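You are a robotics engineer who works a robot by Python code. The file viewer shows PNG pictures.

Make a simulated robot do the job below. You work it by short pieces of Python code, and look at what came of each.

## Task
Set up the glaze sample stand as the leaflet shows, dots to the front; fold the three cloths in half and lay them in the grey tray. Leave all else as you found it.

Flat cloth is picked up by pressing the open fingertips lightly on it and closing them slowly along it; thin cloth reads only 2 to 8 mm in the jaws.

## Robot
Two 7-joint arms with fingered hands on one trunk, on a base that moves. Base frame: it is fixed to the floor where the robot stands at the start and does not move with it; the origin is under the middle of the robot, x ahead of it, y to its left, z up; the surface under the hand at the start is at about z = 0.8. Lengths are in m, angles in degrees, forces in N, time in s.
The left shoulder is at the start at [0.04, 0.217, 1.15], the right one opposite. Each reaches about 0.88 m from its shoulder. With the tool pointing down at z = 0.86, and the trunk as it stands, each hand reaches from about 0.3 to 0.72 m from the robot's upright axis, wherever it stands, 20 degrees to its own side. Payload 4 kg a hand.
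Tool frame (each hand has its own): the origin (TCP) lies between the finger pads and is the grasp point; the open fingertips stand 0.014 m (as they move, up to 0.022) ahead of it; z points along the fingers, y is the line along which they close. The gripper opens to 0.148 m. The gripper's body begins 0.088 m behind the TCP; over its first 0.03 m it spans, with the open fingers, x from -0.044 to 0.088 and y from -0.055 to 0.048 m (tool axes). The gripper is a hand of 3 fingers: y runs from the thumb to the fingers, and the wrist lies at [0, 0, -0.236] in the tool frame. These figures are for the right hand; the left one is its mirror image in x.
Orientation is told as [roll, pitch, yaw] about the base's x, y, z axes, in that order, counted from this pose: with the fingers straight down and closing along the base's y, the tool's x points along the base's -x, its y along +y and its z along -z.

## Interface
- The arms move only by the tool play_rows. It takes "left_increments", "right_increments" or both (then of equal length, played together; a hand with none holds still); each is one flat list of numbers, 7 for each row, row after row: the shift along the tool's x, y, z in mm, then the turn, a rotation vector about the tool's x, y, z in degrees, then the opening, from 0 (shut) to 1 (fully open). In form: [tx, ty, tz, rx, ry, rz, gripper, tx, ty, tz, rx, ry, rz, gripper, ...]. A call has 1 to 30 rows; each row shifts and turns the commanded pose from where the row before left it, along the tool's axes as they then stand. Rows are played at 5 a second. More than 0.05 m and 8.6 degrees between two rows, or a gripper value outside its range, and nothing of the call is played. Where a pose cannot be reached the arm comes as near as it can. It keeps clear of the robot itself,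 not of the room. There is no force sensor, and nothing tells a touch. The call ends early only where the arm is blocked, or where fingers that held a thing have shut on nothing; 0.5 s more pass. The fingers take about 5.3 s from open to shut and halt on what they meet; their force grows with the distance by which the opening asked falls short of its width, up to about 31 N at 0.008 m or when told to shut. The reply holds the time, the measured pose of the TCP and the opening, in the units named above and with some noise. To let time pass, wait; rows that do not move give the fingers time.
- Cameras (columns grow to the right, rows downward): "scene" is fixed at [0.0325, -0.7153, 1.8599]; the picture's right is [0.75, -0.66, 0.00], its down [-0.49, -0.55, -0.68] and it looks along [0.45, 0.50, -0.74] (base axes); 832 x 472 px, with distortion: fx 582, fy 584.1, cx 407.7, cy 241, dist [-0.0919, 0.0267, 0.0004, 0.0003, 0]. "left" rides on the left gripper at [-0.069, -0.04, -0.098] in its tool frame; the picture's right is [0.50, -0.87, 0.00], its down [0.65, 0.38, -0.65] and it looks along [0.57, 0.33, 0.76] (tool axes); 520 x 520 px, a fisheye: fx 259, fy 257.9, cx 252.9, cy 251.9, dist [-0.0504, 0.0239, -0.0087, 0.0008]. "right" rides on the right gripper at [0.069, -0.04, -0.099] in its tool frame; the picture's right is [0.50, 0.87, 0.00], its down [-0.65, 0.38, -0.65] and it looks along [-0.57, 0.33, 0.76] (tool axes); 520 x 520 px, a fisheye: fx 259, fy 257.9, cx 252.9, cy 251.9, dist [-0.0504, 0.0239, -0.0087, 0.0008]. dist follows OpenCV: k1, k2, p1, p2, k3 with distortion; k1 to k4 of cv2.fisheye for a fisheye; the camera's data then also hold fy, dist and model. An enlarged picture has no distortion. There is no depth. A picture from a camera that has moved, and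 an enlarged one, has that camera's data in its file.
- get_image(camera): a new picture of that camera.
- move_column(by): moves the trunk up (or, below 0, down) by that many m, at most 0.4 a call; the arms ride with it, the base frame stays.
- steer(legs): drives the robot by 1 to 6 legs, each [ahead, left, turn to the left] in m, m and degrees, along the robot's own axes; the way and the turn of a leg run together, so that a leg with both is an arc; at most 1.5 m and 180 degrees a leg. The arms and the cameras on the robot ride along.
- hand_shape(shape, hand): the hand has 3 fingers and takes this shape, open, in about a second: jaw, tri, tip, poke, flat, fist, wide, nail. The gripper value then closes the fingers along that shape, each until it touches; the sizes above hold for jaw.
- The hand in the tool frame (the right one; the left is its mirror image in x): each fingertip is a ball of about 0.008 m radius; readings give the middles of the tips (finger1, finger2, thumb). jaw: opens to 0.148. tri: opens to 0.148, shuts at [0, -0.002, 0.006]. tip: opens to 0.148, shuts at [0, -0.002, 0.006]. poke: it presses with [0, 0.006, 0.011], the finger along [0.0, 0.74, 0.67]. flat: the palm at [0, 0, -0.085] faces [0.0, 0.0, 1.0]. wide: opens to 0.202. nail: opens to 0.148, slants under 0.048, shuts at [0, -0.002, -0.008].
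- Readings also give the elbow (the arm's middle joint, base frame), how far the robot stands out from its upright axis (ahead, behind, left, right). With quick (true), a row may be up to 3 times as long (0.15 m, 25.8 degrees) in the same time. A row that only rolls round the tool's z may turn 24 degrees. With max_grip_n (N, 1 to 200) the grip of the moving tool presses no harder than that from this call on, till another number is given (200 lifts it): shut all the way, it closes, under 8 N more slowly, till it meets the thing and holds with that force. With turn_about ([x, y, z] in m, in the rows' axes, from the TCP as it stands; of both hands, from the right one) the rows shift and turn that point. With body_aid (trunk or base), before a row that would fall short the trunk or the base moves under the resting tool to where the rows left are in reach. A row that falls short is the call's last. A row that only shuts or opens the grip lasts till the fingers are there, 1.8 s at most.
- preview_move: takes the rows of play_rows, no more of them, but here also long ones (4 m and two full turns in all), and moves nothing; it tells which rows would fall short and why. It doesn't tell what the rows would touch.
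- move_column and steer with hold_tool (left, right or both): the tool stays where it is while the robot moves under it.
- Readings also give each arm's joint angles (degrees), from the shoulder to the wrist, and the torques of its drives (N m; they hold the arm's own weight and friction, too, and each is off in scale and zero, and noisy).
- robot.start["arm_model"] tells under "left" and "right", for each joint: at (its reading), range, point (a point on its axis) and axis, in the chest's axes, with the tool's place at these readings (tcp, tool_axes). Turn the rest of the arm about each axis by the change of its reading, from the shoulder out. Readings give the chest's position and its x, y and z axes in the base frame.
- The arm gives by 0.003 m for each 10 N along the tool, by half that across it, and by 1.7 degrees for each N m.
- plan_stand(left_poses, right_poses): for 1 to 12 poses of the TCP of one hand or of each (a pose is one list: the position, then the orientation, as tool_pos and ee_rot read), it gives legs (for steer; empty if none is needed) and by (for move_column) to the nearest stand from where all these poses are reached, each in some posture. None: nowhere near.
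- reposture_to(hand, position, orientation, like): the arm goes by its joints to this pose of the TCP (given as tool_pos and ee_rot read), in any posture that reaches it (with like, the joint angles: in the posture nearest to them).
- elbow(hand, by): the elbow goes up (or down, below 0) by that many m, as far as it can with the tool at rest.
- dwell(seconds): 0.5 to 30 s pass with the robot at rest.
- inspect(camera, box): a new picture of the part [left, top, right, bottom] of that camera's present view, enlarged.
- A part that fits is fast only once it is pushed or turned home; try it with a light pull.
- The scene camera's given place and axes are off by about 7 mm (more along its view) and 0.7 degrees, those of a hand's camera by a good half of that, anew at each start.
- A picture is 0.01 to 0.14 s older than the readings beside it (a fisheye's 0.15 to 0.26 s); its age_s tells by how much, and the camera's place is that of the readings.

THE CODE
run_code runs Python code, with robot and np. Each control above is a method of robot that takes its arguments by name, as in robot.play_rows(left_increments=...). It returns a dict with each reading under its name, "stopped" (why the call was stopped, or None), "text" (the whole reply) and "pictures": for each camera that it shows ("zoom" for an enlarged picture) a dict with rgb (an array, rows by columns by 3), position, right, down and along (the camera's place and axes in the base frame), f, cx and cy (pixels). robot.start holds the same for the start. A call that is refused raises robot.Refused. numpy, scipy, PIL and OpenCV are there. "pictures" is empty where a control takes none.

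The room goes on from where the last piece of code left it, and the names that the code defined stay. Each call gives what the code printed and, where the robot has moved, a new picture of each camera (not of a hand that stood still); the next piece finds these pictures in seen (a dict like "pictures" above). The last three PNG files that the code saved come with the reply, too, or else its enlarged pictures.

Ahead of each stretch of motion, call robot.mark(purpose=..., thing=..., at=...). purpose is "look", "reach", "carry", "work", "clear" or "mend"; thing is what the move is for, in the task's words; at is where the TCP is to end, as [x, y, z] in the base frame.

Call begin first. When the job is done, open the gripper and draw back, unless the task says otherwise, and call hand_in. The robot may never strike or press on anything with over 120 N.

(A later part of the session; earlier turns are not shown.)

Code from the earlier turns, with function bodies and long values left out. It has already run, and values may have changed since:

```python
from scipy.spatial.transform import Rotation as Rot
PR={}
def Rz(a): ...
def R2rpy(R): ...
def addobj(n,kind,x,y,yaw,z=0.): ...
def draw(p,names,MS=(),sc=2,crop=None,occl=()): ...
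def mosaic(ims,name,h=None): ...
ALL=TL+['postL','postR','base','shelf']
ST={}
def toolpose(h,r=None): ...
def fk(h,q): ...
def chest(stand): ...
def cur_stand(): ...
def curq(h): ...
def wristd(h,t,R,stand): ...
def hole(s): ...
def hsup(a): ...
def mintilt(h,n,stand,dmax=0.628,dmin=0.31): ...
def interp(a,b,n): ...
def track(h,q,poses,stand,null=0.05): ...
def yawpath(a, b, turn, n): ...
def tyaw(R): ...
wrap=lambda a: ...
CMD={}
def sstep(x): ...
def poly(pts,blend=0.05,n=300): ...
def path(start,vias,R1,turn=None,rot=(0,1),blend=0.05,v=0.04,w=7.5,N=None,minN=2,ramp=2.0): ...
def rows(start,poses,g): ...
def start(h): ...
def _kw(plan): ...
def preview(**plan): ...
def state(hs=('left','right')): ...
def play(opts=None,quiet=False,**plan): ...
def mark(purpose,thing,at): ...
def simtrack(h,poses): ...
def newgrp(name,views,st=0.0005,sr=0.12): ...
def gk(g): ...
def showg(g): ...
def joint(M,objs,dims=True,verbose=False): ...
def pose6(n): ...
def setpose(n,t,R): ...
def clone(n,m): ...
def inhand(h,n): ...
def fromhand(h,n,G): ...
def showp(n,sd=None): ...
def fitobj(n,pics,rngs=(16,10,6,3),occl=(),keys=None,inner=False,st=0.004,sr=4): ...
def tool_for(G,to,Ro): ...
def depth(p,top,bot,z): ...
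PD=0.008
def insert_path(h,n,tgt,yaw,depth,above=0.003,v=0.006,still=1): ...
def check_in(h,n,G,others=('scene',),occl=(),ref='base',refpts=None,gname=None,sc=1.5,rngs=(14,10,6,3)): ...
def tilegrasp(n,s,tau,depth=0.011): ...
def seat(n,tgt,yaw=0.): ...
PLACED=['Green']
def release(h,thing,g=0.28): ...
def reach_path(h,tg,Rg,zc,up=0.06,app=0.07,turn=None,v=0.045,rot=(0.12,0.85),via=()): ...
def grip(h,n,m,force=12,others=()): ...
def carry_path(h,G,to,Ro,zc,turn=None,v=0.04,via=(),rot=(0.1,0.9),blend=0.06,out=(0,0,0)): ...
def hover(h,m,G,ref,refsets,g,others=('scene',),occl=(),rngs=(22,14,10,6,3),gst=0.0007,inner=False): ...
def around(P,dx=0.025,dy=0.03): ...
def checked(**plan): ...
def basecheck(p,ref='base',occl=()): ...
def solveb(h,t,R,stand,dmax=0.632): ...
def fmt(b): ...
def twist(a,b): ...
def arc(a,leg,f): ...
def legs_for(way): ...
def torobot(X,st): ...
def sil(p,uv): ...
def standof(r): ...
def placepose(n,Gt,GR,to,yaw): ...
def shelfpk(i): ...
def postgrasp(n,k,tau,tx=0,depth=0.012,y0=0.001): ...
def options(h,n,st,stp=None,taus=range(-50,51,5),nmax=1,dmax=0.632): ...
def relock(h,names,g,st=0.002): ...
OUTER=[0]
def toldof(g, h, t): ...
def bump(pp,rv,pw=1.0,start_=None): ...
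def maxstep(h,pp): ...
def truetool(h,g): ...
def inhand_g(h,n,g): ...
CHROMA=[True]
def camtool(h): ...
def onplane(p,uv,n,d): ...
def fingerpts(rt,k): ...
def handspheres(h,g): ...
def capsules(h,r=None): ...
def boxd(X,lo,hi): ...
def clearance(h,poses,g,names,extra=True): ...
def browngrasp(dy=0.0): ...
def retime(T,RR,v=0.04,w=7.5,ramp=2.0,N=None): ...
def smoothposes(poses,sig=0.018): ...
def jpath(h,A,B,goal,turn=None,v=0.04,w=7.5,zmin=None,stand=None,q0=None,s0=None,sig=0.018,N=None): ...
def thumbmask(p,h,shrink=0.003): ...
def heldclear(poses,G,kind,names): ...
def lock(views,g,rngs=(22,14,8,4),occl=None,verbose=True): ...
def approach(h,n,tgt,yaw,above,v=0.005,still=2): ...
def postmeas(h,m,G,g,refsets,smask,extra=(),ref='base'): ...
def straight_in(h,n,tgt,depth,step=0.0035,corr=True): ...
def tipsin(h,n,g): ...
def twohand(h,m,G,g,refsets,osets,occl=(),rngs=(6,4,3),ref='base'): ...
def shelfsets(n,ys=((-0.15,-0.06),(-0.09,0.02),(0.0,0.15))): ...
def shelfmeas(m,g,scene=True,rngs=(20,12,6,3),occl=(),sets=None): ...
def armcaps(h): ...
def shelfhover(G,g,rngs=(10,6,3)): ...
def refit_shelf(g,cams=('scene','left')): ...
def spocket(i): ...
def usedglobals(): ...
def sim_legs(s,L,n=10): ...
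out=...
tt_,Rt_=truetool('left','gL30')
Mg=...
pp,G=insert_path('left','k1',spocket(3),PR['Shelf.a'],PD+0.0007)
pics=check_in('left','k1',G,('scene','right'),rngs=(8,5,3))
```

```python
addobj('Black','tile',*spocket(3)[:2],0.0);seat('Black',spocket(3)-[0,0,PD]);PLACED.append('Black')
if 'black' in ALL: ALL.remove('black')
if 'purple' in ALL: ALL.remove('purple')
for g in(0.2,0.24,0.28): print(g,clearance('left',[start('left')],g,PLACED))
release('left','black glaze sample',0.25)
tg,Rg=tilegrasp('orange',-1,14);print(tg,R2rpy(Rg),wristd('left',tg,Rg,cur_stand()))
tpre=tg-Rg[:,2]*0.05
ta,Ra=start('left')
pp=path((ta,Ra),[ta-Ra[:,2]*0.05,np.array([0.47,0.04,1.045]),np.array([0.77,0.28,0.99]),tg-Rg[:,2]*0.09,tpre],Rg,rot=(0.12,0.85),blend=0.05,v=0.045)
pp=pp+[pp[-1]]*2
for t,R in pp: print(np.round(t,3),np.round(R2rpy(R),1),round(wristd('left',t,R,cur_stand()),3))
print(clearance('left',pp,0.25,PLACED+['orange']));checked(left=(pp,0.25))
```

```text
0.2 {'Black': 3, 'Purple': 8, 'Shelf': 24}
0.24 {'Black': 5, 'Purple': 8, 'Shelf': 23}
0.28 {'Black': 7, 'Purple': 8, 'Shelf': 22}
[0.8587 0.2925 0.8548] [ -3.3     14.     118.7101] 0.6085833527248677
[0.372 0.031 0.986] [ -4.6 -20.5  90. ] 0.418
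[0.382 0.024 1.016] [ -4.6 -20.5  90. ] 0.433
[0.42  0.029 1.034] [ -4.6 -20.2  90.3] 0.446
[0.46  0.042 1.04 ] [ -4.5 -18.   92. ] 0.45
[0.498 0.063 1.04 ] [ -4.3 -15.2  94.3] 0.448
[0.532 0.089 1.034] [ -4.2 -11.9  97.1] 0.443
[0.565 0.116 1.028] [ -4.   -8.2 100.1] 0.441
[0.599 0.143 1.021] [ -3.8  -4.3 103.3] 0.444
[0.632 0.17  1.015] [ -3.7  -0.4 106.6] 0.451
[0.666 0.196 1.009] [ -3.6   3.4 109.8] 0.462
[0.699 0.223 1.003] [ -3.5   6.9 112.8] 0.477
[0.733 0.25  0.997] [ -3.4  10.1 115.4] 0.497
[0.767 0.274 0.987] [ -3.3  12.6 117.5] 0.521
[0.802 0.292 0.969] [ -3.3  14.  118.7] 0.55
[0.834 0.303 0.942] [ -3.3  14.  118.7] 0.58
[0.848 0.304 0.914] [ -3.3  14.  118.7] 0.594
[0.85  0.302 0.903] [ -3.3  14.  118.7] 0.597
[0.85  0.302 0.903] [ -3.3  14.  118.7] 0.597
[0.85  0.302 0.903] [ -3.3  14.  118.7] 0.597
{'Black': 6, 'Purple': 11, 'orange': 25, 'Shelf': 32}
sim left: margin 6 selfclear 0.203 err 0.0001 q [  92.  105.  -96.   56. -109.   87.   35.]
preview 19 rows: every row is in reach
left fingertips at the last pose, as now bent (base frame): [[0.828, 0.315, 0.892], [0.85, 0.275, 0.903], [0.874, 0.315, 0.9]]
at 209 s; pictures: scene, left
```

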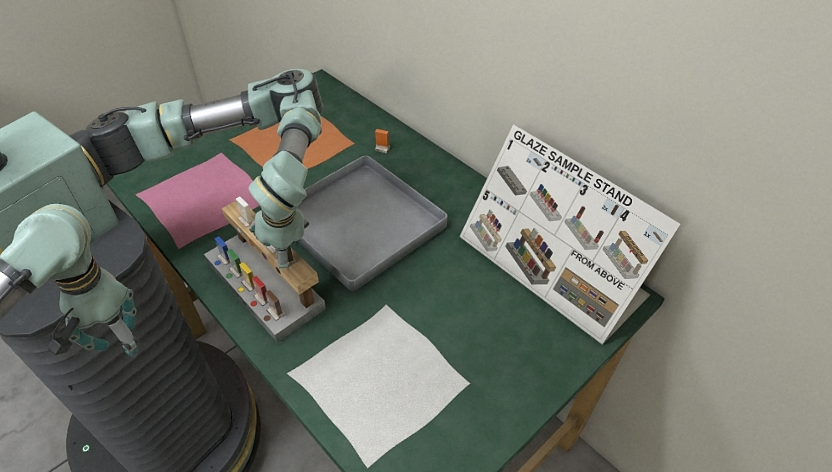

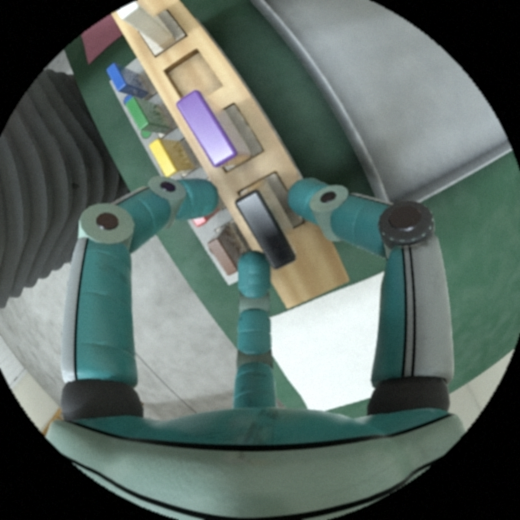

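```python
pp=path((ta,Ra),[ta-Ra[:,2]*0.07,np.array([0.48,0.05,1.045]),np.array([0.77,0.28,0.99]),tg-Rg[:,2]*0.09,tpre],Rg,rot=(0.1,0.85),blend=0.04,v=0.045)
pp=pp+[pp[-1]]*2
for t,R in pp[:6]: print(np.round(t,3),np.round(R2rpy(R),1))
gs=np.r_[[0.25]*3,np.linspace(0.25,0.28,3),[0.28]*(len(pp)-6)]
print(clearance('left',pp,0.25,PLACED+['orange']));checked(left=(pp,0.25))
mark('reach','orange glaze sample',tg)
try:
    rows(start('left'),pp,gs);gg=gs
except Exception as e: print('no list',e);gg=0.25
play(left=(pp,gg))
CHROMA[0]=True;OUTER[0]=0.3
out=relock('left',['orange'],'gL31')
print(toldof('gL31','left',tg)-tg)
```

```text
[0.371 0.03  0.987] [ -4.6 -20.5  90. ]
[0.37  0.019 1.018] [ -4.6 -20.5  90. ]
[0.402 0.022 1.043] [ -4.6 -19.6  90.7]
[0.444 0.037 1.044] [ -4.5 -17.4  92.6]
[0.485 0.056 1.043] [ -4.3 -14.5  94.9]
[0.521 0.082 1.037] [ -4.1 -11.2  97.7]
{'Black': 5, 'Purple': 12, 'orange': 25, 'Shelf': 33}
sim left: margin 6 selfclear 0.201 err 0.0001 q [  92.  105.  -96.   56. -110.   87.   35.]
preview 19 rows: every row is in reach
left fingertips at the last pose, as now bent (base frame): [[0.827, 0.315, 0.892], [0.849, 0.275, 0.903], [0.874, 0.315, 0.9]]
left [0.8508 0.3031 0.9045] [-3.5, 13.5, 118.6] open 0.0409 q [118.8, 106.8, -103.8, 56.9, -131.4, 100.5, 28.6] elbow [0.556, 0.463, 1.11] err [0.5 1.4 1.3] [ 0.53  0.07 -0.06]
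   tips [[-24.8, 13.9, 5.8], [25.1, 13.7, 6.3], [-0.1, -29.1, 6.0]] tq [0.21, -9.47, 4.66, 3.2, 0.13, -0.29, -0.12]
t 213.0 base [-0.0068, 0.3424, -80.4] chest [-0.0034, 0.3399, 1.1527] stopped None
orange@z375:199/0.13
gL31 [ 0.35 -0.16  0.7 ] [-0.04  0.1  -0.01]
[-0.0001  0.0002 -0.0007]
at 213 s; pictures: scene, left, m1.png
```

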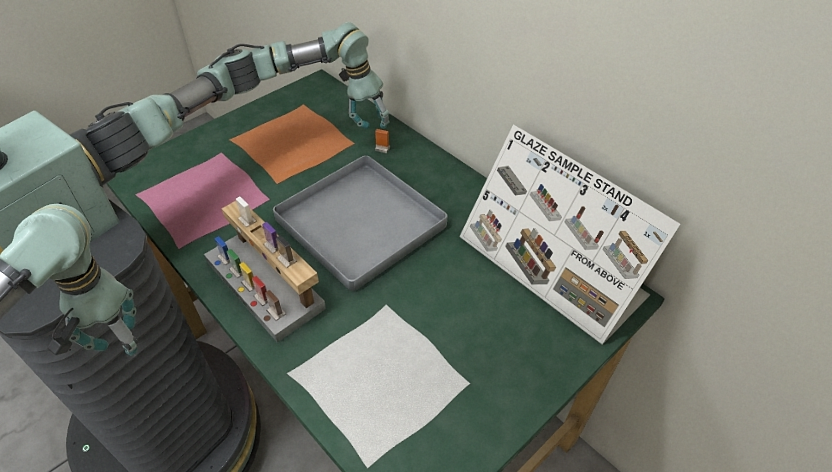

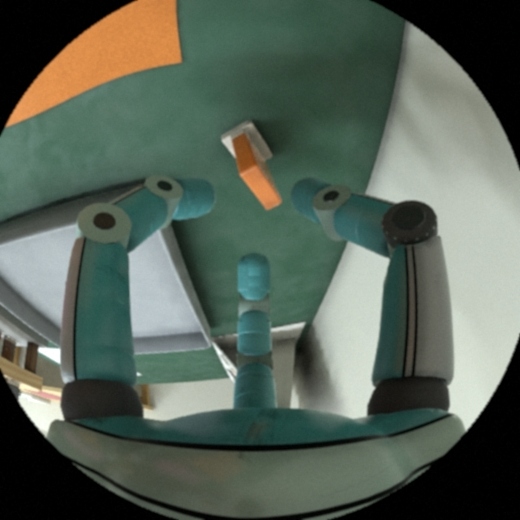

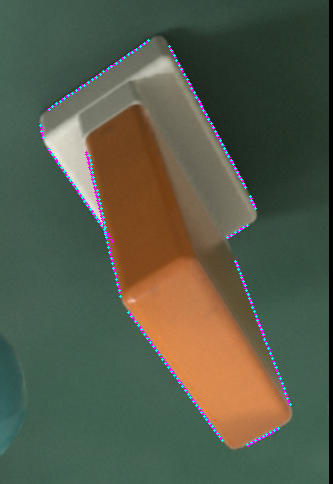

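```python
tt=toldof('gL31','left',tg)
pp=path(start('left'),[tt],Rg,v=0.02,ramp=1.0);pp=pp+[pp[-1]]
print(clearance('left',pp,0.28,['orange']));checked(left=(pp,0.28))
mark('reach','orange glaze sample',tt)
play(left=(pp,0.28),quiet=True)
G,im=grip('left','orange','o1')
mosaic(im if isinstance(im,list) else [im],'m1.png')
CMD['left']=toolpose('left')
for f_ in(0,np.pi):
    tp,Rp=tool_for(G,spocket(1)+[0,0,0.011],Rz(PR['Shelf.a']+f_));print(tp,R2rpy(Rp),wristd('left',tp,Rp,cur_stand()),solveb('left',tp,Rp,cur_stand()))
```

```text
{'orange': 7, 'tray': 17}
sim left: margin 30 selfclear 0.230 err 0.0000 q [ 108.  102. -116.   51. -105.   80.   35.]
preview 5 rows: every row is in reach
left fingertips at the last pose, as now bent (base frame): [[0.835, 0.307, 0.843], [0.859, 0.264, 0.855], [0.884, 0.307, 0.851]]
left [0.8582 0.2932 0.8548] [-3.6, 13.9, 118.6] open 0.0154 q [125.6, 105.6, -119.4, 52.1, -122.0, 88.9, 31.7] elbow [0.559, 0.449, 1.099] err [-0.5 -0.2 -0.1] [0. 0. 0.]
   tips [[-7.9, 5.9, 3.0], [5.9, 6.3, 4.1], [0.2, -16.8, 4.5]] tq [0.99, -11.72, 5.37, 1.78, 0.15, -0.21, -0.18]
t 217.2 base [-0.0068, 0.3424, -80.4] chest [-0.0032, 0.3397, 1.1527] stopped None
o1@z377:228/0.20
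orange: [863.71 295.38 801.13] yaw 28.71 tilt 0.00 0.00
o1: [862.9  295.31 801.76] yaw 27.52 tilt -1.61 0.50 sd 0.15 0.30 0.56 0.38 0.69 0.27
G [-12.4  -1.9  51.8]
[0.3727 0.1372 0.9954] [-4.842  12.7248 90.7651] 0.21638227562034434 None
[0.3852 0.1388 0.9954] [ -4.842   12.7248 -89.2349] 0.32489326101484656 (np.float64(0.029116766223269742), array([ 1.8652,  1.3674, -1.6252,  2.31  , -1.9513,  2.2478, -1.5281]), np.float64(0.32489326101484656))
at 217 s; pictures: scene, left, m1.png
```

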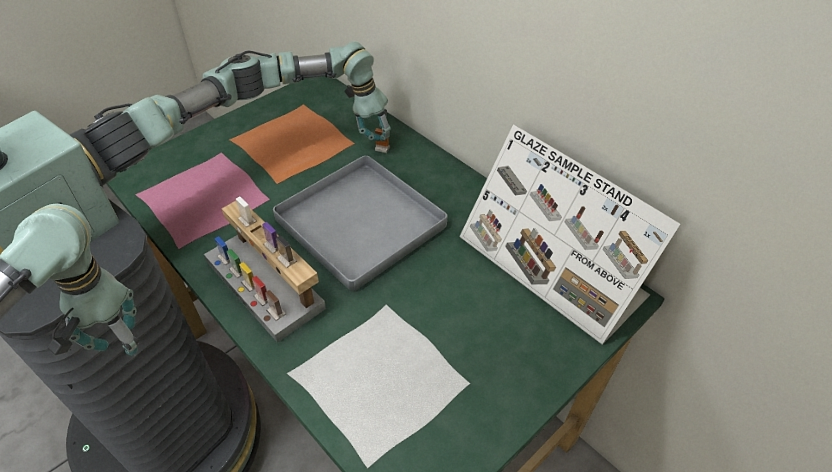

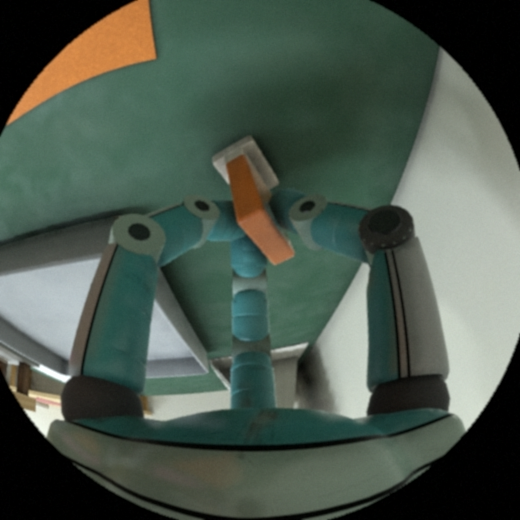

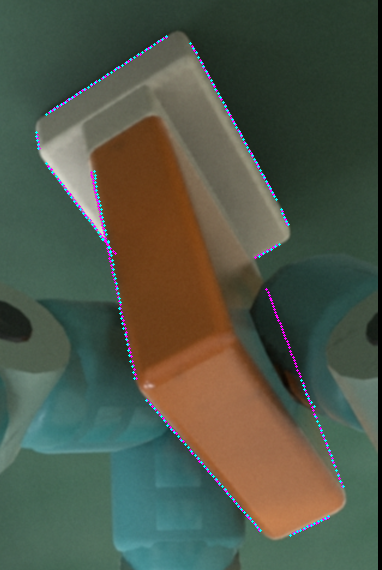

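```python
ta,Ra=start('left')
pp=path((ta,Ra),[ta+[-0.012,0,0.085],np.array([0.62,0.17,1.01]),np.array([0.47,0.139,1.03]),tp+[0,0,0.032],tp],Rp,turn=-207.8,rot=(0.06,0.86),blend=0.05,v=0.04,w=8.2)
pp=pp+[pp[-1]]*2
print(len(pp),maxstep('left',pp))
for t,R in pp[::2]: print(np.round(t,3),np.round(R2rpy(R),1),round(wristd('left',t,R,cur_stand()),3),np.round(t+R@G[0],3))
print(clearance('left',pp,0.1,PLACED),heldclear(pp,G,'tile',PLACED));checked(left=(pp,0))
```

```text
[0.538 0.159 0.967]
[0.541 0.154 1.021] [  -4.5   12.5 -168.9] 0.365 [0.539 0.159 0.968]
[0.541 0.154 1.021] [ -4.5  12.5 174.7] 0.352 [0.54  0.16  0.968]
[0.54  0.153 1.021] [ -4.5  12.5 158.3] 0.342 [0.541 0.159 0.968]
[0.539 0.153 1.021] [ -4.5  12.5 141.9] 0.335 [0.542 0.159 0.968]
[0.538 0.153 1.021] [ -4.5  12.5 125.5] 0.333 [0.543 0.157 0.968]
[0.538 0.153 1.021] [ -4.5  12.5 109.1] 0.337 [0.543 0.156 0.968]
[0.537 0.153 1.021] [-4.5 12.5 92.7] 0.344 [0.543 0.154 0.968]
[0.536 0.153 1.021] [-4.5 12.5 76.3] 0.355 [0.542 0.152 0.968]
[0.536 0.153 1.021] [-4.5 12.5 59.9] 0.369 [0.541 0.15  0.968]
[0.535 0.152 1.021] [-4.5 12.5 43.5] 0.383 [0.54  0.149 0.968]
[0.534 0.152 1.021] [-4.5 12.5 27.1] 0.397 [0.538 0.147 0.968]
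[0.534 0.152 1.022] [-4.5 12.5 10.8] 0.41 [0.536 0.146 0.969]
[0.533 0.152 1.022] [-4.6 12.5 -5.6] 0.421 [0.533 0.146 0.969]
[0.532 0.152 1.022] [ -4.6  12.5 -22. ] 0.428 [0.531 0.146 0.969]
[0.532 0.152 1.022] [ -4.6  12.5 -38.4] 0.433 [0.529 0.146 0.969]
[0.531 0.152 1.022] [ -4.6  12.5 -54.8] 0.433 [0.527 0.147 0.969]
[0.53  0.151 1.022] [ -4.6  12.5 -71.2] 0.43 [0.525 0.149 0.969]
[0.53  0.151 1.022] [ -4.6  12.5 -87.6] 0.423 [0.524 0.15  0.969]
[0.529 0.151 1.022] [  -4.6   12.5 -104. ] 0.413 [0.523 0.152 0.969]
[0.528 0.151 1.022] [  -4.6   12.5 -120.4] 0.401 [0.522 0.153 0.969]
[0.527 0.151 1.022] [  -4.6   12.5 -136.8] 0.386 [0.523 0.155 0.969]
[0.527 0.151 1.022] [  -4.6   12.6 -153.2] 0.371 [0.523 0.156 0.97 ]
[0.526 0.151 1.023] [  -4.6   12.6 -169.6] 0.356 [0.524 0.156 0.97 ]
[0.525 0.15  1.023] [ -4.6  12.6 174.1] 0.342 [0.525 0.157 0.97 ]
[0.525 0.15  1.023] [ -4.6  12.6 157.7] 0.332 [0.526 0.156 0.97 ]
[0.524 0.15  1.023] [ -4.6  12.6 141.3] 0.325 [0.527 0.155 0.97 ]
[0.523 0.15  1.023] [ -4.6  12.6 124.9] 0.323 [0.528 0.154 0.97 ]
[0.522 0.15  1.023] [ -4.6  12.6 108.5] 0.326 [0.528 0.153 0.97 ]
[0.522 0.15  1.023] [-4.6 12.6 92.1] 0.333 [0.528 0.151 0.97 ]
[0.521 0.15  1.023] [-4.6 12.6 75.7] 0.344 [0.527 0.149 0.97 ]
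[0.52  0.149 1.023] [-4.6 12.6 59.3] 0.357 [0.526 0.147 0.97 ]
[0.519 0.149 1.023] [-4.6 12.6 42.9] 0.371 [0.524 0.145 0.97 ]
[0.519 0.149 1.024] [-4.6 12.6 26.5] 0.385 [0.522 0.144 0.971]
[0.518 0.149 1.024] [-4.6 12.6 10.1] 0.398 [0.52  0.143 0.971]
[0.517 0.149 1.024] [-4.6 12.6 -6.2] 0.409 [0.517 0.143 0.971]
[0.516 0.149 1.024] [ -4.6  12.6 -22.6] 0.417 [0.515 0.143 0.971]
[0.516 0.148 1.024] [ -4.6  12.6 -39. ] 0.421 [0.512 0.143 0.971]
[0.515 0.148 1.024] [ -4.6  12.6 -55.4] 0.422 [0.51  0.144 0.971]
[0.514 0.148 1.024] [ -4.6  12.6 -71.8] 0.419 [0.509 0.145 0.971]
[0.513 0.148 1.024] [ -4.6  12.6 -88.2] 0.413 [0.507 0.147 0.971]
[0.513 0.148 1.024] [  -4.6   12.6 -104.6] 0.403 [0.507 0.149 0.971]
[0.512 0.148 1.024] [  -4.7   12.6 -121. ] 0.391 [0.506 0.15  0.971]
[0.511 0.148 1.024] [  -4.7   12.6 -137.4] 0.377 [0.506 0.151 0.972]
[0.51  0.147 1.025] [  -4.7   12.6 -153.8] 0.361 [0.507 0.152 0.972]
[0.509 0.147 1.025] [  -4.7   12.6 -170.2] 0.346 [0.508 0.153 0.972]
[0.509 0.147 1.025] [ -4.7  12.6 173.4] 0.332 [0.509 0.153 0.972]
[0.508 0.147 1.025] [ -4.7  12.6 157.1] 0.321 [0.51  0.153 0.972]
[0.507 0.147 1.025] [ -4.7  12.6 140.7] 0.314 [0.51  0.152 0.972]
[0.506 0.147 1.025] [ -4.7  12.6 124.3] 0.311 [0.511 0.151 0.972]
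[0.505 0.147 1.025] [ -4.7  12.6 107.9] 0.314 [0.511 0.149 0.972]
[0.505 0.146 1.025] [-4.7 12.6 91.5] 0.321 [0.511 0.147 0.972]
[0.504 0.146 1.025] [-4.7 12.6 75.1] 0.331 [0.51  0.145 0.972]
[0.503 0.146 1.025] [-4.7 12.6 58.7] 0.344 [0.509 0.144 0.972]
[0.502 0.146 1.025] [-4.7 12.6 42.3] 0.359 [0.507 0.142 0.973]
[0.501 0.146 1.026] [-4.7 12.6 25.9] 0.373 [0.505 0.141 0.973]
[0.501 0.146 1.026] [-4.7 12.6  9.5] 0.386 [0.502 0.14  0.973]
[0.5   0.145 1.026] [-4.7 12.6 -6.9] 0.397 [0.5   0.139 0.973]
[0.499 0.145 1.026] [ -4.7  12.6 -23.3] 0.405 [0.497 0.139 0.973]
[0.498 0.145 1.026] [ -4.7  12.6 -39.6] 0.409 [0.495 0.14  0.973]
[0.497 0.145 1.026] [ -4.7  12.6 -56. ] 0.411 [0.493 0.141 0.973]
[0.496 0.145 1.026] [ -4.7  12.6 -72.4] 0.408 [0.491 0.142 0.973]
[0.495 0.145 1.026] [ -4.7  12.6 -88.8] 0.402 [0.489 0.144 0.973]
[0.495 0.145 1.026] [  -4.7   12.6 -105.2] 0.393 [0.488 0.145 0.973]
[0.494 0.144 1.026] [  -4.7   12.6 -121.6] 0.38 [0.488 0.147 0.973]
[0.493 0.144 1.026] [  -4.7   12.6 -138. ] 0.366 [0.488 0.148 0.974]
[0.492 0.144 1.027] [  -4.7   12.6 -154.4] 0.351 [0.489 0.149 0.974]
[0.491 0.144 1.027] [  -4.7   12.6 -170.8] 0.336 [0.489 0.15  0.974]
[0.49  0.144 1.027] [ -4.7  12.6 172.8] 0.322 [0.49  0.15  0.974]
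[0.489 0.144 1.027] [ -4.7  12.6 156.4] 0.31 [0.491 0.15  0.974]
[0.488 0.144 1.027] [ -4.7  12.6 140.1] 0.302 [0.492 0.149 0.974]
[0.487 0.144 1.027] [ -4.7  12.6 123.7] 0.299 [0.492 0.148 0.974]
[0.487 0.143 1.027] [ -4.7  12.6 107.3] 0.301 [0.492 0.146 0.974]
[0.486 0.143 1.027] [-4.7 12.6 90.9] 0.307 [0.492 0.144 0.974]
[0.485 0.143 1.027] [-4.8 12.6 74.5] 0.317 [0.491 0.142 0.974]
[0.484 0.143 1.027] [-4.8 12.7 58.1] 0.33 [0.489 0.14  0.974]
[0.483 0.143 1.027] [-4.8 12.7 41.7] 0.344 [0.487 0.139 0.974]
[0.482 0.143 1.027] [-4.8 12.7 25.3] 0.358 [0.485 0.138 0.974]
[0.481 0.143 1.027] [-4.8 12.7  8.9] 0.371 [0.483 0.137 0.975]
[0.48  0.143 1.028] [-4.8 12.7 -7.5] 0.382 [0.48  0.136 0.975]
[0.479 0.142 1.028] [ -4.8  12.7 -23.9] 0.39 [0.477 0.136 0.975]
[0.478 0.142 1.028] [ -4.8  12.7 -40.3] 0.396 [0.475 0.137 0.975]
[0.477 0.142 1.028] [ -4.8  12.7 -56.6] 0.397 [0.472 0.138 0.975]
[0.476 0.142 1.028] [ -4.8  12.7 -73. ] 0.395 [0.47  0.139 0.975]
[0.475 0.142 1.028] [ -4.8  12.7 -89.4] 0.389 [0.469 0.141 0.975]
[0.474 0.142 1.028] [  -4.8   12.7 -105.8] 0.38 [0.468 0.143 0.975]
[0.473 0.142 1.028] [  -4.8   12.7 -122.2] 0.368 [0.467 0.144 0.975]
[0.472 0.142 1.028] [  -4.8   12.7 -138.6] 0.354 [0.467 0.146 0.975]
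[0.471 0.141 1.028] [  -4.8   12.7 -155. ] 0.339 [0.467 0.147 0.975]
[0.47  0.141 1.028] [  -4.8   12.7 -171.4] 0.324 [0.468 0.147 0.975]
[0.469 0.141 1.028] [ -4.8  12.7 172.2] 0.309 [0.469 0.147 0.975]
[0.468 0.141 1.028] [ -4.8  12.7 155.8] 0.297 [0.469 0.147 0.975]
[0.466 0.141 1.028] [ -4.8  12.7 139.4] 0.288 [0.47  0.146 0.975]
[0.465 0.141 1.028] [ -4.8  12.7 123.1] 0.284 [0.47  0.145 0.975]
[0.464 0.141 1.028] [ -4.8  12.7 106.7] 0.285 [0.47  0.143 0.976]
[0.463 0.141 1.028] [-4.8 12.7 90.3] 0.291 [0.469 0.141 0.976]
[0.462 0.141 1.029] [-4.8 12.7 73.9] 0.3 [0.468 0.14  0.976]
[0.461 0.14  1.029] [-4.8 12.7 57.5] 0.313 [0.466 0.138 0.976]
[0.46  0.14  1.029] [-4.8 12.7 41.1] 0.326 [0.464 0.136 0.976]
[0.458 0.14  1.029] [-4.8 12.7 24.7] 0.34 [0.462 0.135 0.976]
[0.457 0.14  1.029] [-4.8 12.7  8.3] 0.353 [0.459 0.134 0.976]
[0.456 0.14  1.029] [-4.8 12.7 -8.1] 0.365 [0.456 0.134 0.976]
[0.455 0.14  1.029] [ -4.8  12.7 -24.5] 0.373 [0.453 0.134 0.976]
[0.453 0.14  1.029] [ -4.8  12.7 -40.9] 0.378 [0.45  0.135 0.976]
[0.452 0.14  1.029] [ -4.8  12.7 -57.3] 0.38 [0.447 0.136 0.976]
[0.451 0.14  1.029] [ -4.8  12.7 -73.6] 0.379 [0.445 0.137 0.976]
[0.446 0.139 1.029] [ -4.8  12.7 -89.2] 0.371 [0.439 0.139 0.976]
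[0.386 0.139 1.005] [ -4.8  12.7 -89.2] 0.328 [0.38  0.138 0.952]
[0.385 0.139 0.995] [ -4.8  12.7 -89.2] 0.325 [0.379 0.138 0.942]
{'Purple': 8, 'White': 11, 'wall': 16, 'tray': 27} {'Shelf': 11, 'White': 16, 'Purple': 16}
sim left: margin 1 selfclear 0.169 err 0.6272 q [-17. 120.  14. 132. -86.  89. -82.]
preview 1438 rows: left hand would fall short: row 9, 10, 11, 12, 13, 14, 15, 16, 17, 18, 19, 20, 21, 22, 23, 24, 25, 26, 27, 28, 29 (row 9: the arm is stretched; short by 0.001 m and 5.0 degrees; another posture of the arm reaches the last pose; with body_aid the robot looks for a place from which the rows are in reach)
left fingertips at the last pose, as now bent (base frame): [[0.852, 0.285, 0.902], [0.857, 0.297, 0.904], [0.833, 0.3, 0.903]]
Traceback (most recent call last):
  File "code127", line 6, in <module>
    print(clearance('left',pp,0.1,PLACED),heldclear(pp,G,'tile',PLACED));checked(left=(pp,0))
                                                                         ~~~~~~~^^^^^^^^^^^^^
AssertionError
at 217 s; pictures: scene
```

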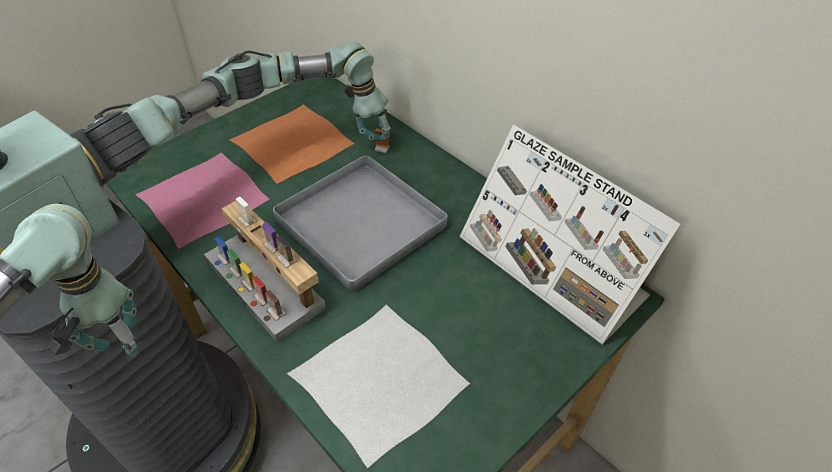

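```python
pp=path((ta,Ra),[ta+[-0.012,0,0.085],np.array([0.62,0.17,1.01]),np.array([0.47,0.139,1.03]),tp+[0,0,0.032],tp],Rp,turn=np.radians(-207.8),rot=(0.12,0.87),blend=0.05,v=0.04,w=8.2)
pp=pp+[pp[-1]]*2
print(len(pp),maxstep('left',pp))
for t,R in pp[::2][:25]: print(np.round(t,3),np.round(R2rpy(R),1),round(wristd('left',t,R,cur_stand()),3),np.round(t+R@G[0],3))
print(clearance('left',pp,0.1,PLACED),heldclear(pp,G,'tile',PLACED))
simtrack('left',pp)
print(robot.preview_move(left_increments=list(np.ravel(rows(start('left'),pp[1:-2:2][:30]+[pp[-1]],0))))['text'])
```

```text
34 (np.float64(38.5496076252405), np.float64(7.941890552632918))
[0.857 0.293 0.864] [ -3.6  13.9 118.6] 0.604 [0.862 0.295 0.811]
[0.839 0.288 0.928] [ -3.6  13.9 117.5] 0.584 [0.844 0.29  0.875]
[0.802 0.269 0.954] [ -3.7  13.8 101.5] 0.561 [0.807 0.27  0.901]
[0.77  0.252 0.963] [-3.8 13.7 85.6] 0.545 [0.775 0.251 0.91 ]
[0.742 0.237 0.972] [-3.9 13.6 69.7] 0.534 [0.747 0.235 0.919]
[0.717 0.223 0.98 ] [-4.  13.5 53.8] 0.527 [0.721 0.219 0.927]
[0.693 0.21  0.987] [-4.1 13.4 37.9] 0.52 [0.696 0.205 0.934]
[0.669 0.197 0.995] [-4.2 13.4 22. ] 0.513 [0.671 0.191 0.942]
[0.645 0.184 1.002] [-4.3 13.3  6.1] 0.505 [0.646 0.179 0.949]
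[0.62  0.174 1.008] [-4.4 13.2 -9.8] 0.494 [0.62  0.168 0.955]
[0.594 0.165 1.013] [ -4.5  13.1 -25.7] 0.479 [0.591 0.16  0.96 ]
[0.564 0.159 1.017] [ -4.6  13.  -41.6] 0.459 [0.561 0.154 0.964]
[0.532 0.152 1.022] [ -4.7  12.9 -57.5] 0.435 [0.528 0.148 0.969]
[0.495 0.145 1.026] [ -4.7  12.8 -73.4] 0.408 [0.489 0.142 0.973]
[0.443 0.139 1.029] [ -4.8  12.7 -89.2] 0.37 [0.437 0.138 0.976]
[0.386 0.139 1.005] [ -4.8  12.7 -89.2] 0.328 [0.38  0.138 0.952]
[0.385 0.139 0.995] [ -4.8  12.7 -89.2] 0.325 [0.379 0.138 0.942]
{'Purple': 8, 'White': 11, 'tray': 27} {'Shelf': 11, 'White': 16, 'Purple': 16}
sim left: margin 12 selfclear 0.187 err 0.0000 q [-18. 118.  16. 132. -88.  92. -82.]
every row is in reach
left fingertips at the last pose, as now bent (base frame): [[0.392, 0.132, 0.992], [0.391, 0.145, 0.994], [0.368, 0.139, 0.994]]
at 217 s; pictures: scene
```

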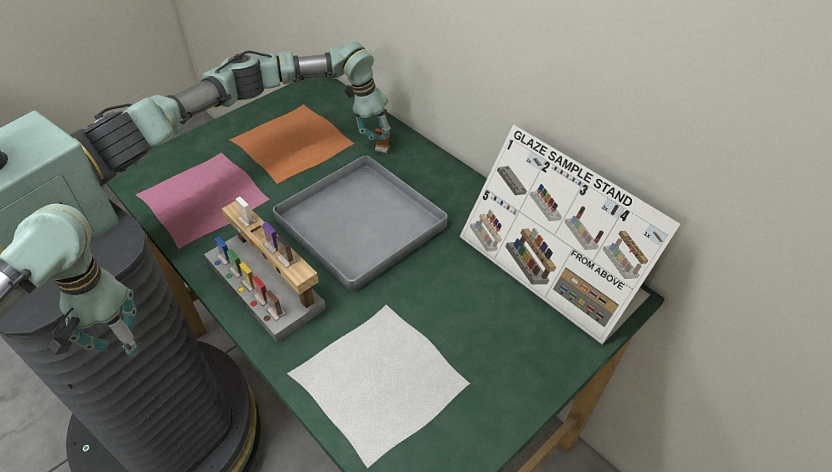

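```python
q=curq('left');o=fk('left',q);print(type(o),[np.shape(x) for x in o])
tr=track('left',q,pp,cur_stand());print(type(tr),[np.shape(x) for x in tr] if isinstance(tr,tuple) else np.shape(tr))
print(chest(cur_stand()))
am=robot.start['arm_model']['left'];print(am)
```

```text
<class 'tuple'> [(3,), (3, 3), (7, 3), (7, 3)]
<class 'tuple'> [(7,), (), (), (), (34, 7)]
(array([-0.0032,  0.3397,  1.1527]), array([[ 0.1665,  0.986 ,  0.0007],
       [-0.986 ,  0.1665, -0.0043],
       [-0.0044,  0.    ,  1.    ]]))
{'at': [96.34, 41.12, -81.62, 118.95, -122.02, 122.26, -53.21], 'range': [[-66.0, 170.0], [-23.0, 147.0], [-147.0, 147.0], [2.0, 144.0], [-164.0, 164.0], [-164.0, 164.0], [-172.0, 172.0]], 'point': [[0.0349, 0.1465, 0.001], [0.0349, 0.2166, 0.001], [0.1169, 0.2887, 0.0104], [0.3272, 0.4344, 0.0392], [0.3728, 0.3546, 0.058], [0.4084, 0.1713, 0.0864], [0.4088, 0.1713, 0.0314]], 'axis': [[0.0, -1.0, 0.0], [-0.1148, 0.0, 0.9934], [-0.7484, -0.6576, -0.0865], [0.2089, -0.1099, -0.9717], [-0.1886, 0.9705, -0.1503], [0.5143, 0.6934, 0.5046], [-0.0071, -0.0011, 1.0]], 'slides': [False, False, False, False, False, False, False], 'tcp': [0.4101, 0.1715, -0.1493], 'tool_axes': [[-1.0, -0.0011, -0.0071], [-0.0011, 1.0, 0.0011], [0.0071, 0.0011, -1.0]]}
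at 217 s; pictures: none, as the robot has not moved
```

```python
cp,cR=chest(cur_stand())
for nul in(0.0,0.02,0.05):
    tr=track('left',q,pp,cur_stand(),null=nul);print(nul,tr[1:4])
    for qq in tr[4][::4].tolist()+[tr[4][-1].tolist()]:
        P7=fk('left',np.array(qq))[2];print('  ',np.round(np.degrees(qq)),np.round(cp+cR@P7[3],3))
```

```text
0.0 (np.float64(5.116770391048169), np.float64(0.1865274302146762), np.float64(7.630837016388911e-05))
Traceback (most recent call last):
  File "code130", line 4, in <module>
    for qq in tr[4][::4].tolist()+[tr[4][-1].tolist()]:
              ^^^^^^^^^^^^^^^^^
AttributeError: 'list' object has no attribute 'tolist'
at 217 s; pictures: none, as the robot has not moved
```

```python
for nul in(0.0,0.02,0.05):
    tr=track('left',q,pp,cur_stand(),null=nul);print(nul,np.round(tr[1:4],3))
    for qq in tr[4][::4]+[tr[4][-1]]:
        P7=fk('left',np.array(qq))[2];print('  ',np.round(np.degrees(qq)),np.round(cp+cR@P7[3],3))
```

```text
0.0 [5.117 0.187 0.   ]
   [ 125.  105. -118.   53. -123.   90.   32.] [0.562 0.45  1.102]
   [ 111.  108.  -93.   71. -132.  110.   19.] [0.554 0.48  1.122]
   [ 105.  108.  -88.   80. -127.  116.   -6.] [0.553 0.484 1.132]
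   [  98.  106.  -83.   84. -123.  123.  -33.] [0.559 0.47  1.147]
   [  91.  101.  -76.   89. -124.  131.  -60.] [0.568 0.445 1.16 ]
   [  85.   97.  -69.   96. -128.  141.  -85.] [0.575 0.417 1.165]
   [  83.   92.  -64.  107. -134.  151. -108.] [0.58  0.384 1.164]
   [  85.   82.  -62.  123. -135.  159. -120.] [0.582 0.321 1.16 ]
   [  71.   76.  -51.  132. -126.  147.  -96.] [0.578 0.288 1.134]
   [  71.   76.  -51.  132. -126.  147.  -96.] [0.578 0.288 1.134]
0.02 [1.146 0.187 0.003]
   [ 123.  105. -118.   53. -121.   89.   33.] [0.562 0.451 1.104]
   [ 103.  108.  -89.   71. -126.  106.   21.] [0.553 0.484 1.135]
   [  92.  109.  -82.   80. -118.  109.   -3.] [0.552 0.489 1.154]
   [  82.  107.  -74.   84. -113.  114.  -29.] [0.557 0.475 1.173]
   [  71.  103.  -62.   89. -114.  122.  -56.] [0.565 0.45  1.185]
   [  59.   99.  -49.   96. -118.  131.  -80.] [0.572 0.422 1.189]
   [  48.   93.  -31.  107. -129.  146. -105.] [0.579 0.387 1.174]
   [  80.   81.  -57.  123. -138.  162. -122.] [0.582 0.32  1.156]
   [  74.   76.  -55.  132. -124.  145.  -95.] [0.579 0.29  1.139]
   [  75.   76.  -57.  132. -123.  144.  -94.] [0.579 0.29  1.142]
0.05 [11.653  0.187  0.   ]
   [ 120.  105. -117.   53. -119.   88.   33.] [0.563 0.451 1.108]
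   [  93.  108.  -86.   71. -120.  100.   24.] [0.553 0.486 1.151]
   [  80.  110.  -76.   80. -109.  101.   -0.] [0.55  0.491 1.177]
   [  67.  108.  -66.   84. -104.  105.  -27.] [0.554 0.476 1.2  ]
   [  53.  106.  -52.   89. -103.  112.  -53.] [0.56  0.451 1.216]
   [  35.  105.  -34.   96. -104.  117.  -75.] [0.564 0.425 1.231]
   [  14.  108.  -14.  107. -100.  115.  -92.] [0.562 0.397 1.262]
   [ -6. 115.   7. 123. -92. 105. -99.] [0.548 0.349 1.31 ]
   [-18. 117.  16. 132. -88.  92. -82.] [0.546 0.313 1.311]
   [-18. 118.  16. 132. -88.  92. -82.] [0.545 0.313 1.312]
at 217 s; pictures: none, as the robot has not moved
```

```python
pp=path((ta,Ra),[ta+[-0.012,0,0.085],np.array([0.62,0.17,1.01]),np.array([0.47,0.139,1.03]),tp+[0,0,0.032],tp],Rp,turn=np.radians(-207.8),rot=(0.1,0.86),blend=0.05,v=0.04,w=8.4)
print(len(pp),maxstep('left',pp))
k=min(30,len(pp)-4);print(k,pp[k-1][0],R2rpy(pp[k-1][1]))
checked(left=(pp[:k],0))
mark('carry','orange glaze sample',tp-[0,0,0.019])
play(left=(pp[:k],0))
e=np.linalg.norm(toolpose('left')[0]-pp[k-1][0])
if e<0.005 and ST.get('stopped') is None:
    rest=pp[k:]+[pp[-1]]*2
    play(left=(rest,0))
    out=hover('left','o1',G,'Shelf',[around(spocket(0)),around(spocket(2)),around(spocket(1))],'gL32',('scene','right'),rngs=(14,10,6,3))
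    print(spocket(1))
```

```text
31 (np.float64(38.85240889636059), np.float64(8.19821071819943))
27 [0.4757 0.142  1.0278] [ -4.8003  12.7644 -82.2412]
sim left: margin 27 selfclear 0.222 err 0.0000 q [  -1.  113.    1.  117.  -95.  109. -101.]
preview 27 rows: every row is in reach
left fingertips at the last pose, as now bent (base frame): [[0.483, 0.136, 1.025], [0.481, 0.149, 1.027], [0.459, 0.14, 1.026]]
left [0.4764 0.1415 1.0298] [-5.0, 12.8, -82.0] open 0.0154 q [77.7, 85.7, -55.6, 117.9, -139.9, 161.7, -124.5] elbow [0.58, 0.346, 1.162] err [ 0.7 -0.5  2. ] [0.01 0.2  0.29]
   tips [[-8.1, 5.2, 3.8], [6.0, 4.7, 3.7], [-0.9, -17.9, 5.4]] tq [10.6, 2.21, 6.11, -0.61, 0.45, 0.15, -0.17]
t 223.3 base [-0.0068, 0.3424, -80.4] chest [-0.0039, 0.3388, 1.1559] stopped None
left [0.3854 0.1383 0.998 ] [-5.1, 13.0, -89.3] open 0.0154 q [77.8, 77.5, -58.7, 132.8, -121.0, 142.9, -94.0] elbow [0.577, 0.294, 1.147] err [ 0.2 -0.5  2.6] [ 0.27  0.26 -0.01]
   tips [[-8.1, 5.2, 3.8], [6.0, 4.7, 3.7], [-0.9, -17.9, 5.4]] tq [11.91, 1.41, 5.3, -0.44, 0.3, 0.17, -0.17]
t 225.1 base [-0.0068, 0.3424, -80.4] chest [-0.0042, 0.3386, 1.1534] stopped None
Shelf@z381:39/0.69 Shelf@z382:183/0.37 Shelf@z383:113/0.93 Shelf@z384:75/0.46
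gL32 [-0.93  1.66 -0.09] [0.   0.03 0.12]
Shelf@z386:106/0.13
gL32right [ 0.64  0.61 -0.05] [-0.03  0.01  0.03]
o1@z384:194/0.44
o1: [377.67 140.08 944.65] yaw 179.56 tilt 1.92 1.63
o1@z384:199/0.53 o1@z385:71/0.20 o1@z386:106/0.55
o1: [377.63 139.99 944.83] yaw 179.59 tilt 1.90 1.61 sd 0.12 0.23 0.24 0.33 0.33 0.15
[0.3789 0.138  0.9315]
at 225 s; pictures: scene, left, m1.png
```

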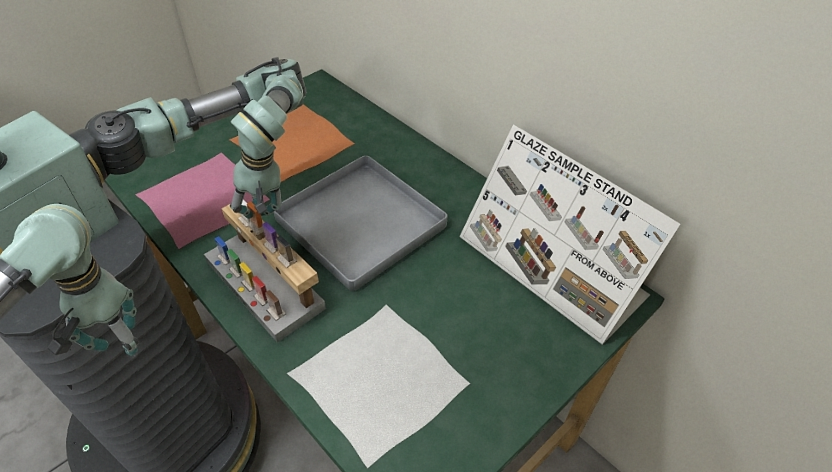

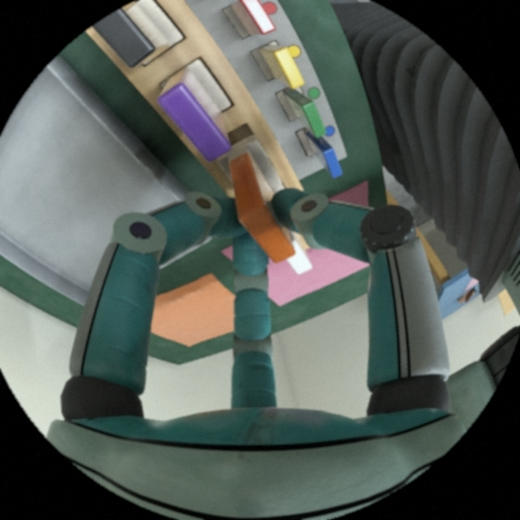

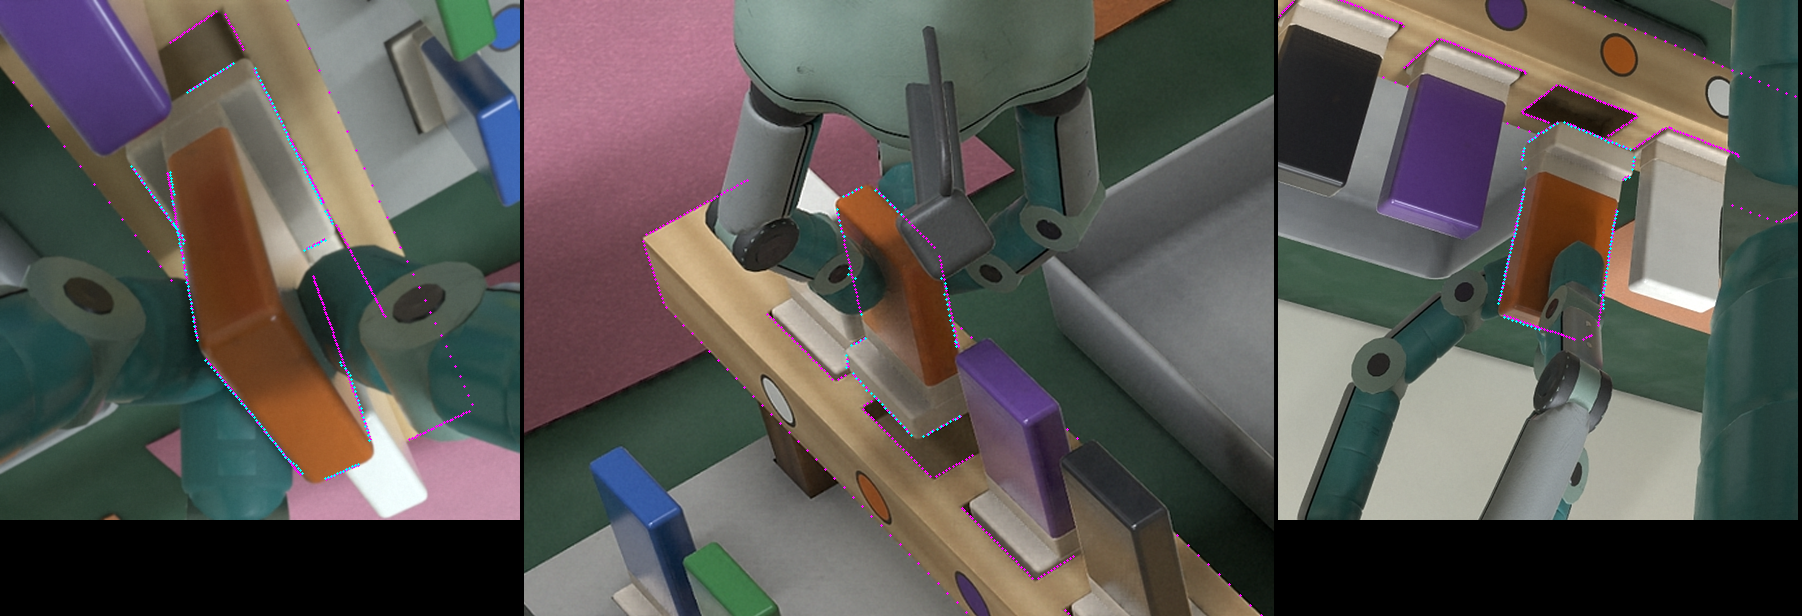

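```python
pp,G=approach('left','o1',spocket(1),PR['Shelf.a'],0.003)
print(clearance('left',pp,0.1,PLACED));checked(left=(pp,0))
mark('carry','orange glaze sample',pp[-1][0]-[0,0,0.011])
play(left=(pp,0))
out=hover('left','o1',G,'Shelf',[around(spocket(2)),around(spocket(1))],'gL33',('scene','right'),rngs=(10,6,3))
print(spocket(1))
```

```text
correction [  1.3   -1.95 -13.33] [-1.9  -1.62  0.39]
{'Purple': 7, 'White': 9, 'Shelf': 40}
sim left: margin 10 selfclear 0.183 err 0.0000 q [  88.   79.  -73.  134. -118.  134.  -88.]
preview 5 rows: every row is in reach
left fingertips at the last pose, as now bent (base frame): [[0.391, 0.131, 0.982], [0.39, 0.145, 0.984], [0.367, 0.138, 0.984]]
left [0.3853 0.1379 0.9878] [-3.4, 10.7, -88.4] open 0.0154 q [75.9, 78.2, -58.0, 135.4, -121.8, 139.6, -90.4] elbow [0.578, 0.299, 1.145] err [ 0.1 -0.3 -0.1] [-0.37 -0.09  0.16]
   tips [[-8.1, 5.2, 3.8], [6.0, 4.7, 3.7], [-0.9, -17.9, 5.4]] tq [10.96, 1.7, 4.67, -0.84, 0.21, 0.02, -0.23]
t 226.4 base [-0.0068, 0.3424, -80.4] chest [-0.0043, 0.3387, 1.1534] stopped None
Shelf@z390:189/0.74 Shelf@z391:106/0.69 Shelf@z392:84/0.55
gL33 [-0.8   2.24  0.51] [-0.04  0.06  0.04]
Shelf@z394:114/0.10
gL33right [0.36 0.49 0.13] [-0.02  0.    0.03]
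o1@z392:193/0.36
o1: [379.11 137.78 935.01] yaw -179.62 tilt -0.24 0.08
o1@z392:193/0.39 o1@z393:62/0.52 o1@z394:104/0.68
o1: [379.15 137.86 934.85] yaw -179.56 tilt -0.39 0.10 sd 0.12 0.24 0.24 0.32 0.36 0.14
[0.3789 0.138  0.9315]
at 226 s; pictures: scene, left, m1.png
```

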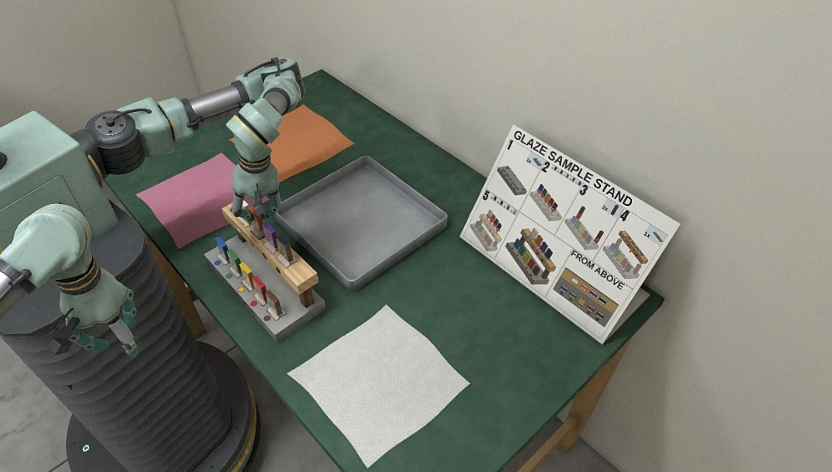

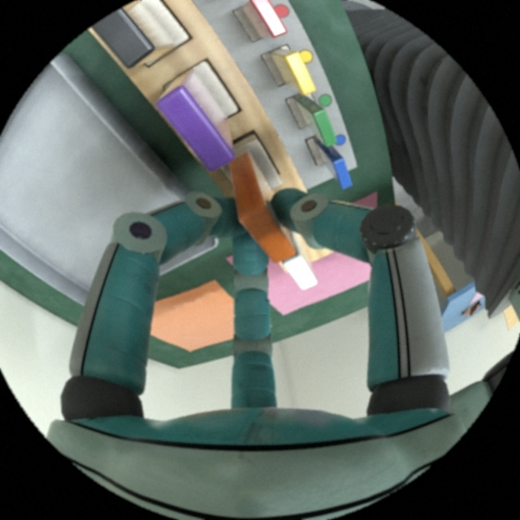

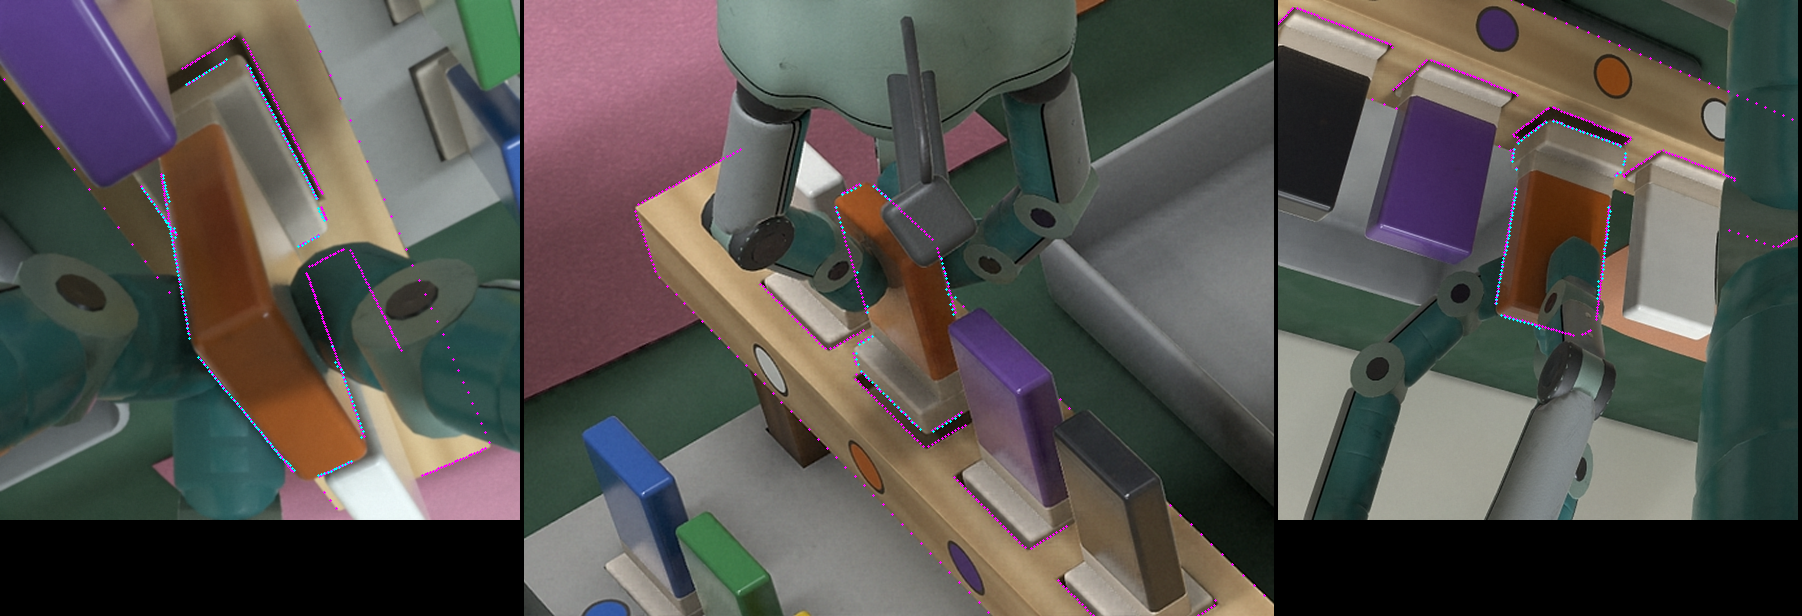

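```python
pp,G=straight_in('left','o1',spocket(1),PD+0.0005)
print(clearance('left',pp,0.1,PLACED));checked(left=(pp,0))
mark('carry','orange glaze sample',pp[-1][0])
play(left=(pp,0))
pics=check_in('left','o1',G,('scene','right'),rngs=(8,5,3))
for g in(0.2,0.24,0.28): print(g,clearance('left',[start('left')],g,PLACED))
```

```text
{'Purple': 6, 'White': 6, 'Shelf': 28, 'Black': 38}
sim left: margin 9 selfclear 0.180 err 0.0000 q [  85.   79.  -72.  135. -119.  132.  -87.]
preview 5 rows: every row is in reach
left fingertips at the last pose, as now bent (base frame): [[0.39, 0.131, 0.97], [0.39, 0.145, 0.972], [0.367, 0.138, 0.972]]
left [0.3852 0.138  0.9768] [-3.4, 10.7, -88.4] open 0.0154 q [73.8, 78.6, -58.3, 135.8, -121.8, 136.9, -89.1] elbow [0.578, 0.301, 1.142] err [ 0.1 -0.1  0.9] [0. 0. 0.]
   tips [[-8.1, 5.2, 3.8], [6.0, 4.7, 3.7], [-0.9, -17.9, 5.4]] tq [10.22, 2.58, 5.77, 0.06, 0.34, 0.03, -0.14]
t 227.6 base [-0.0068, 0.3424, -80.4] chest [-0.0044, 0.3386, 1.1534] stopped None
o1@z398:156/0.31 o1@z399:59/1.02 o1@z400:100/0.71
o1: [379.91 138.24 923.41] yaw -180.26 tilt 0.04 0.16 sd 0.11 0.24 0.28 0.33 0.45 0.15
0.2 {'White': 6, 'Purple': 7, 'Shelf': 26, 'Black': 37}
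0.24 {'White': 7, 'Purple': 8, 'Shelf': 26, 'Black': 36}
0.28 {'White': 7, 'Purple': 9, 'Shelf': 25, 'Black': 35}
at 228 s; pictures: scene, left, m1.png
```

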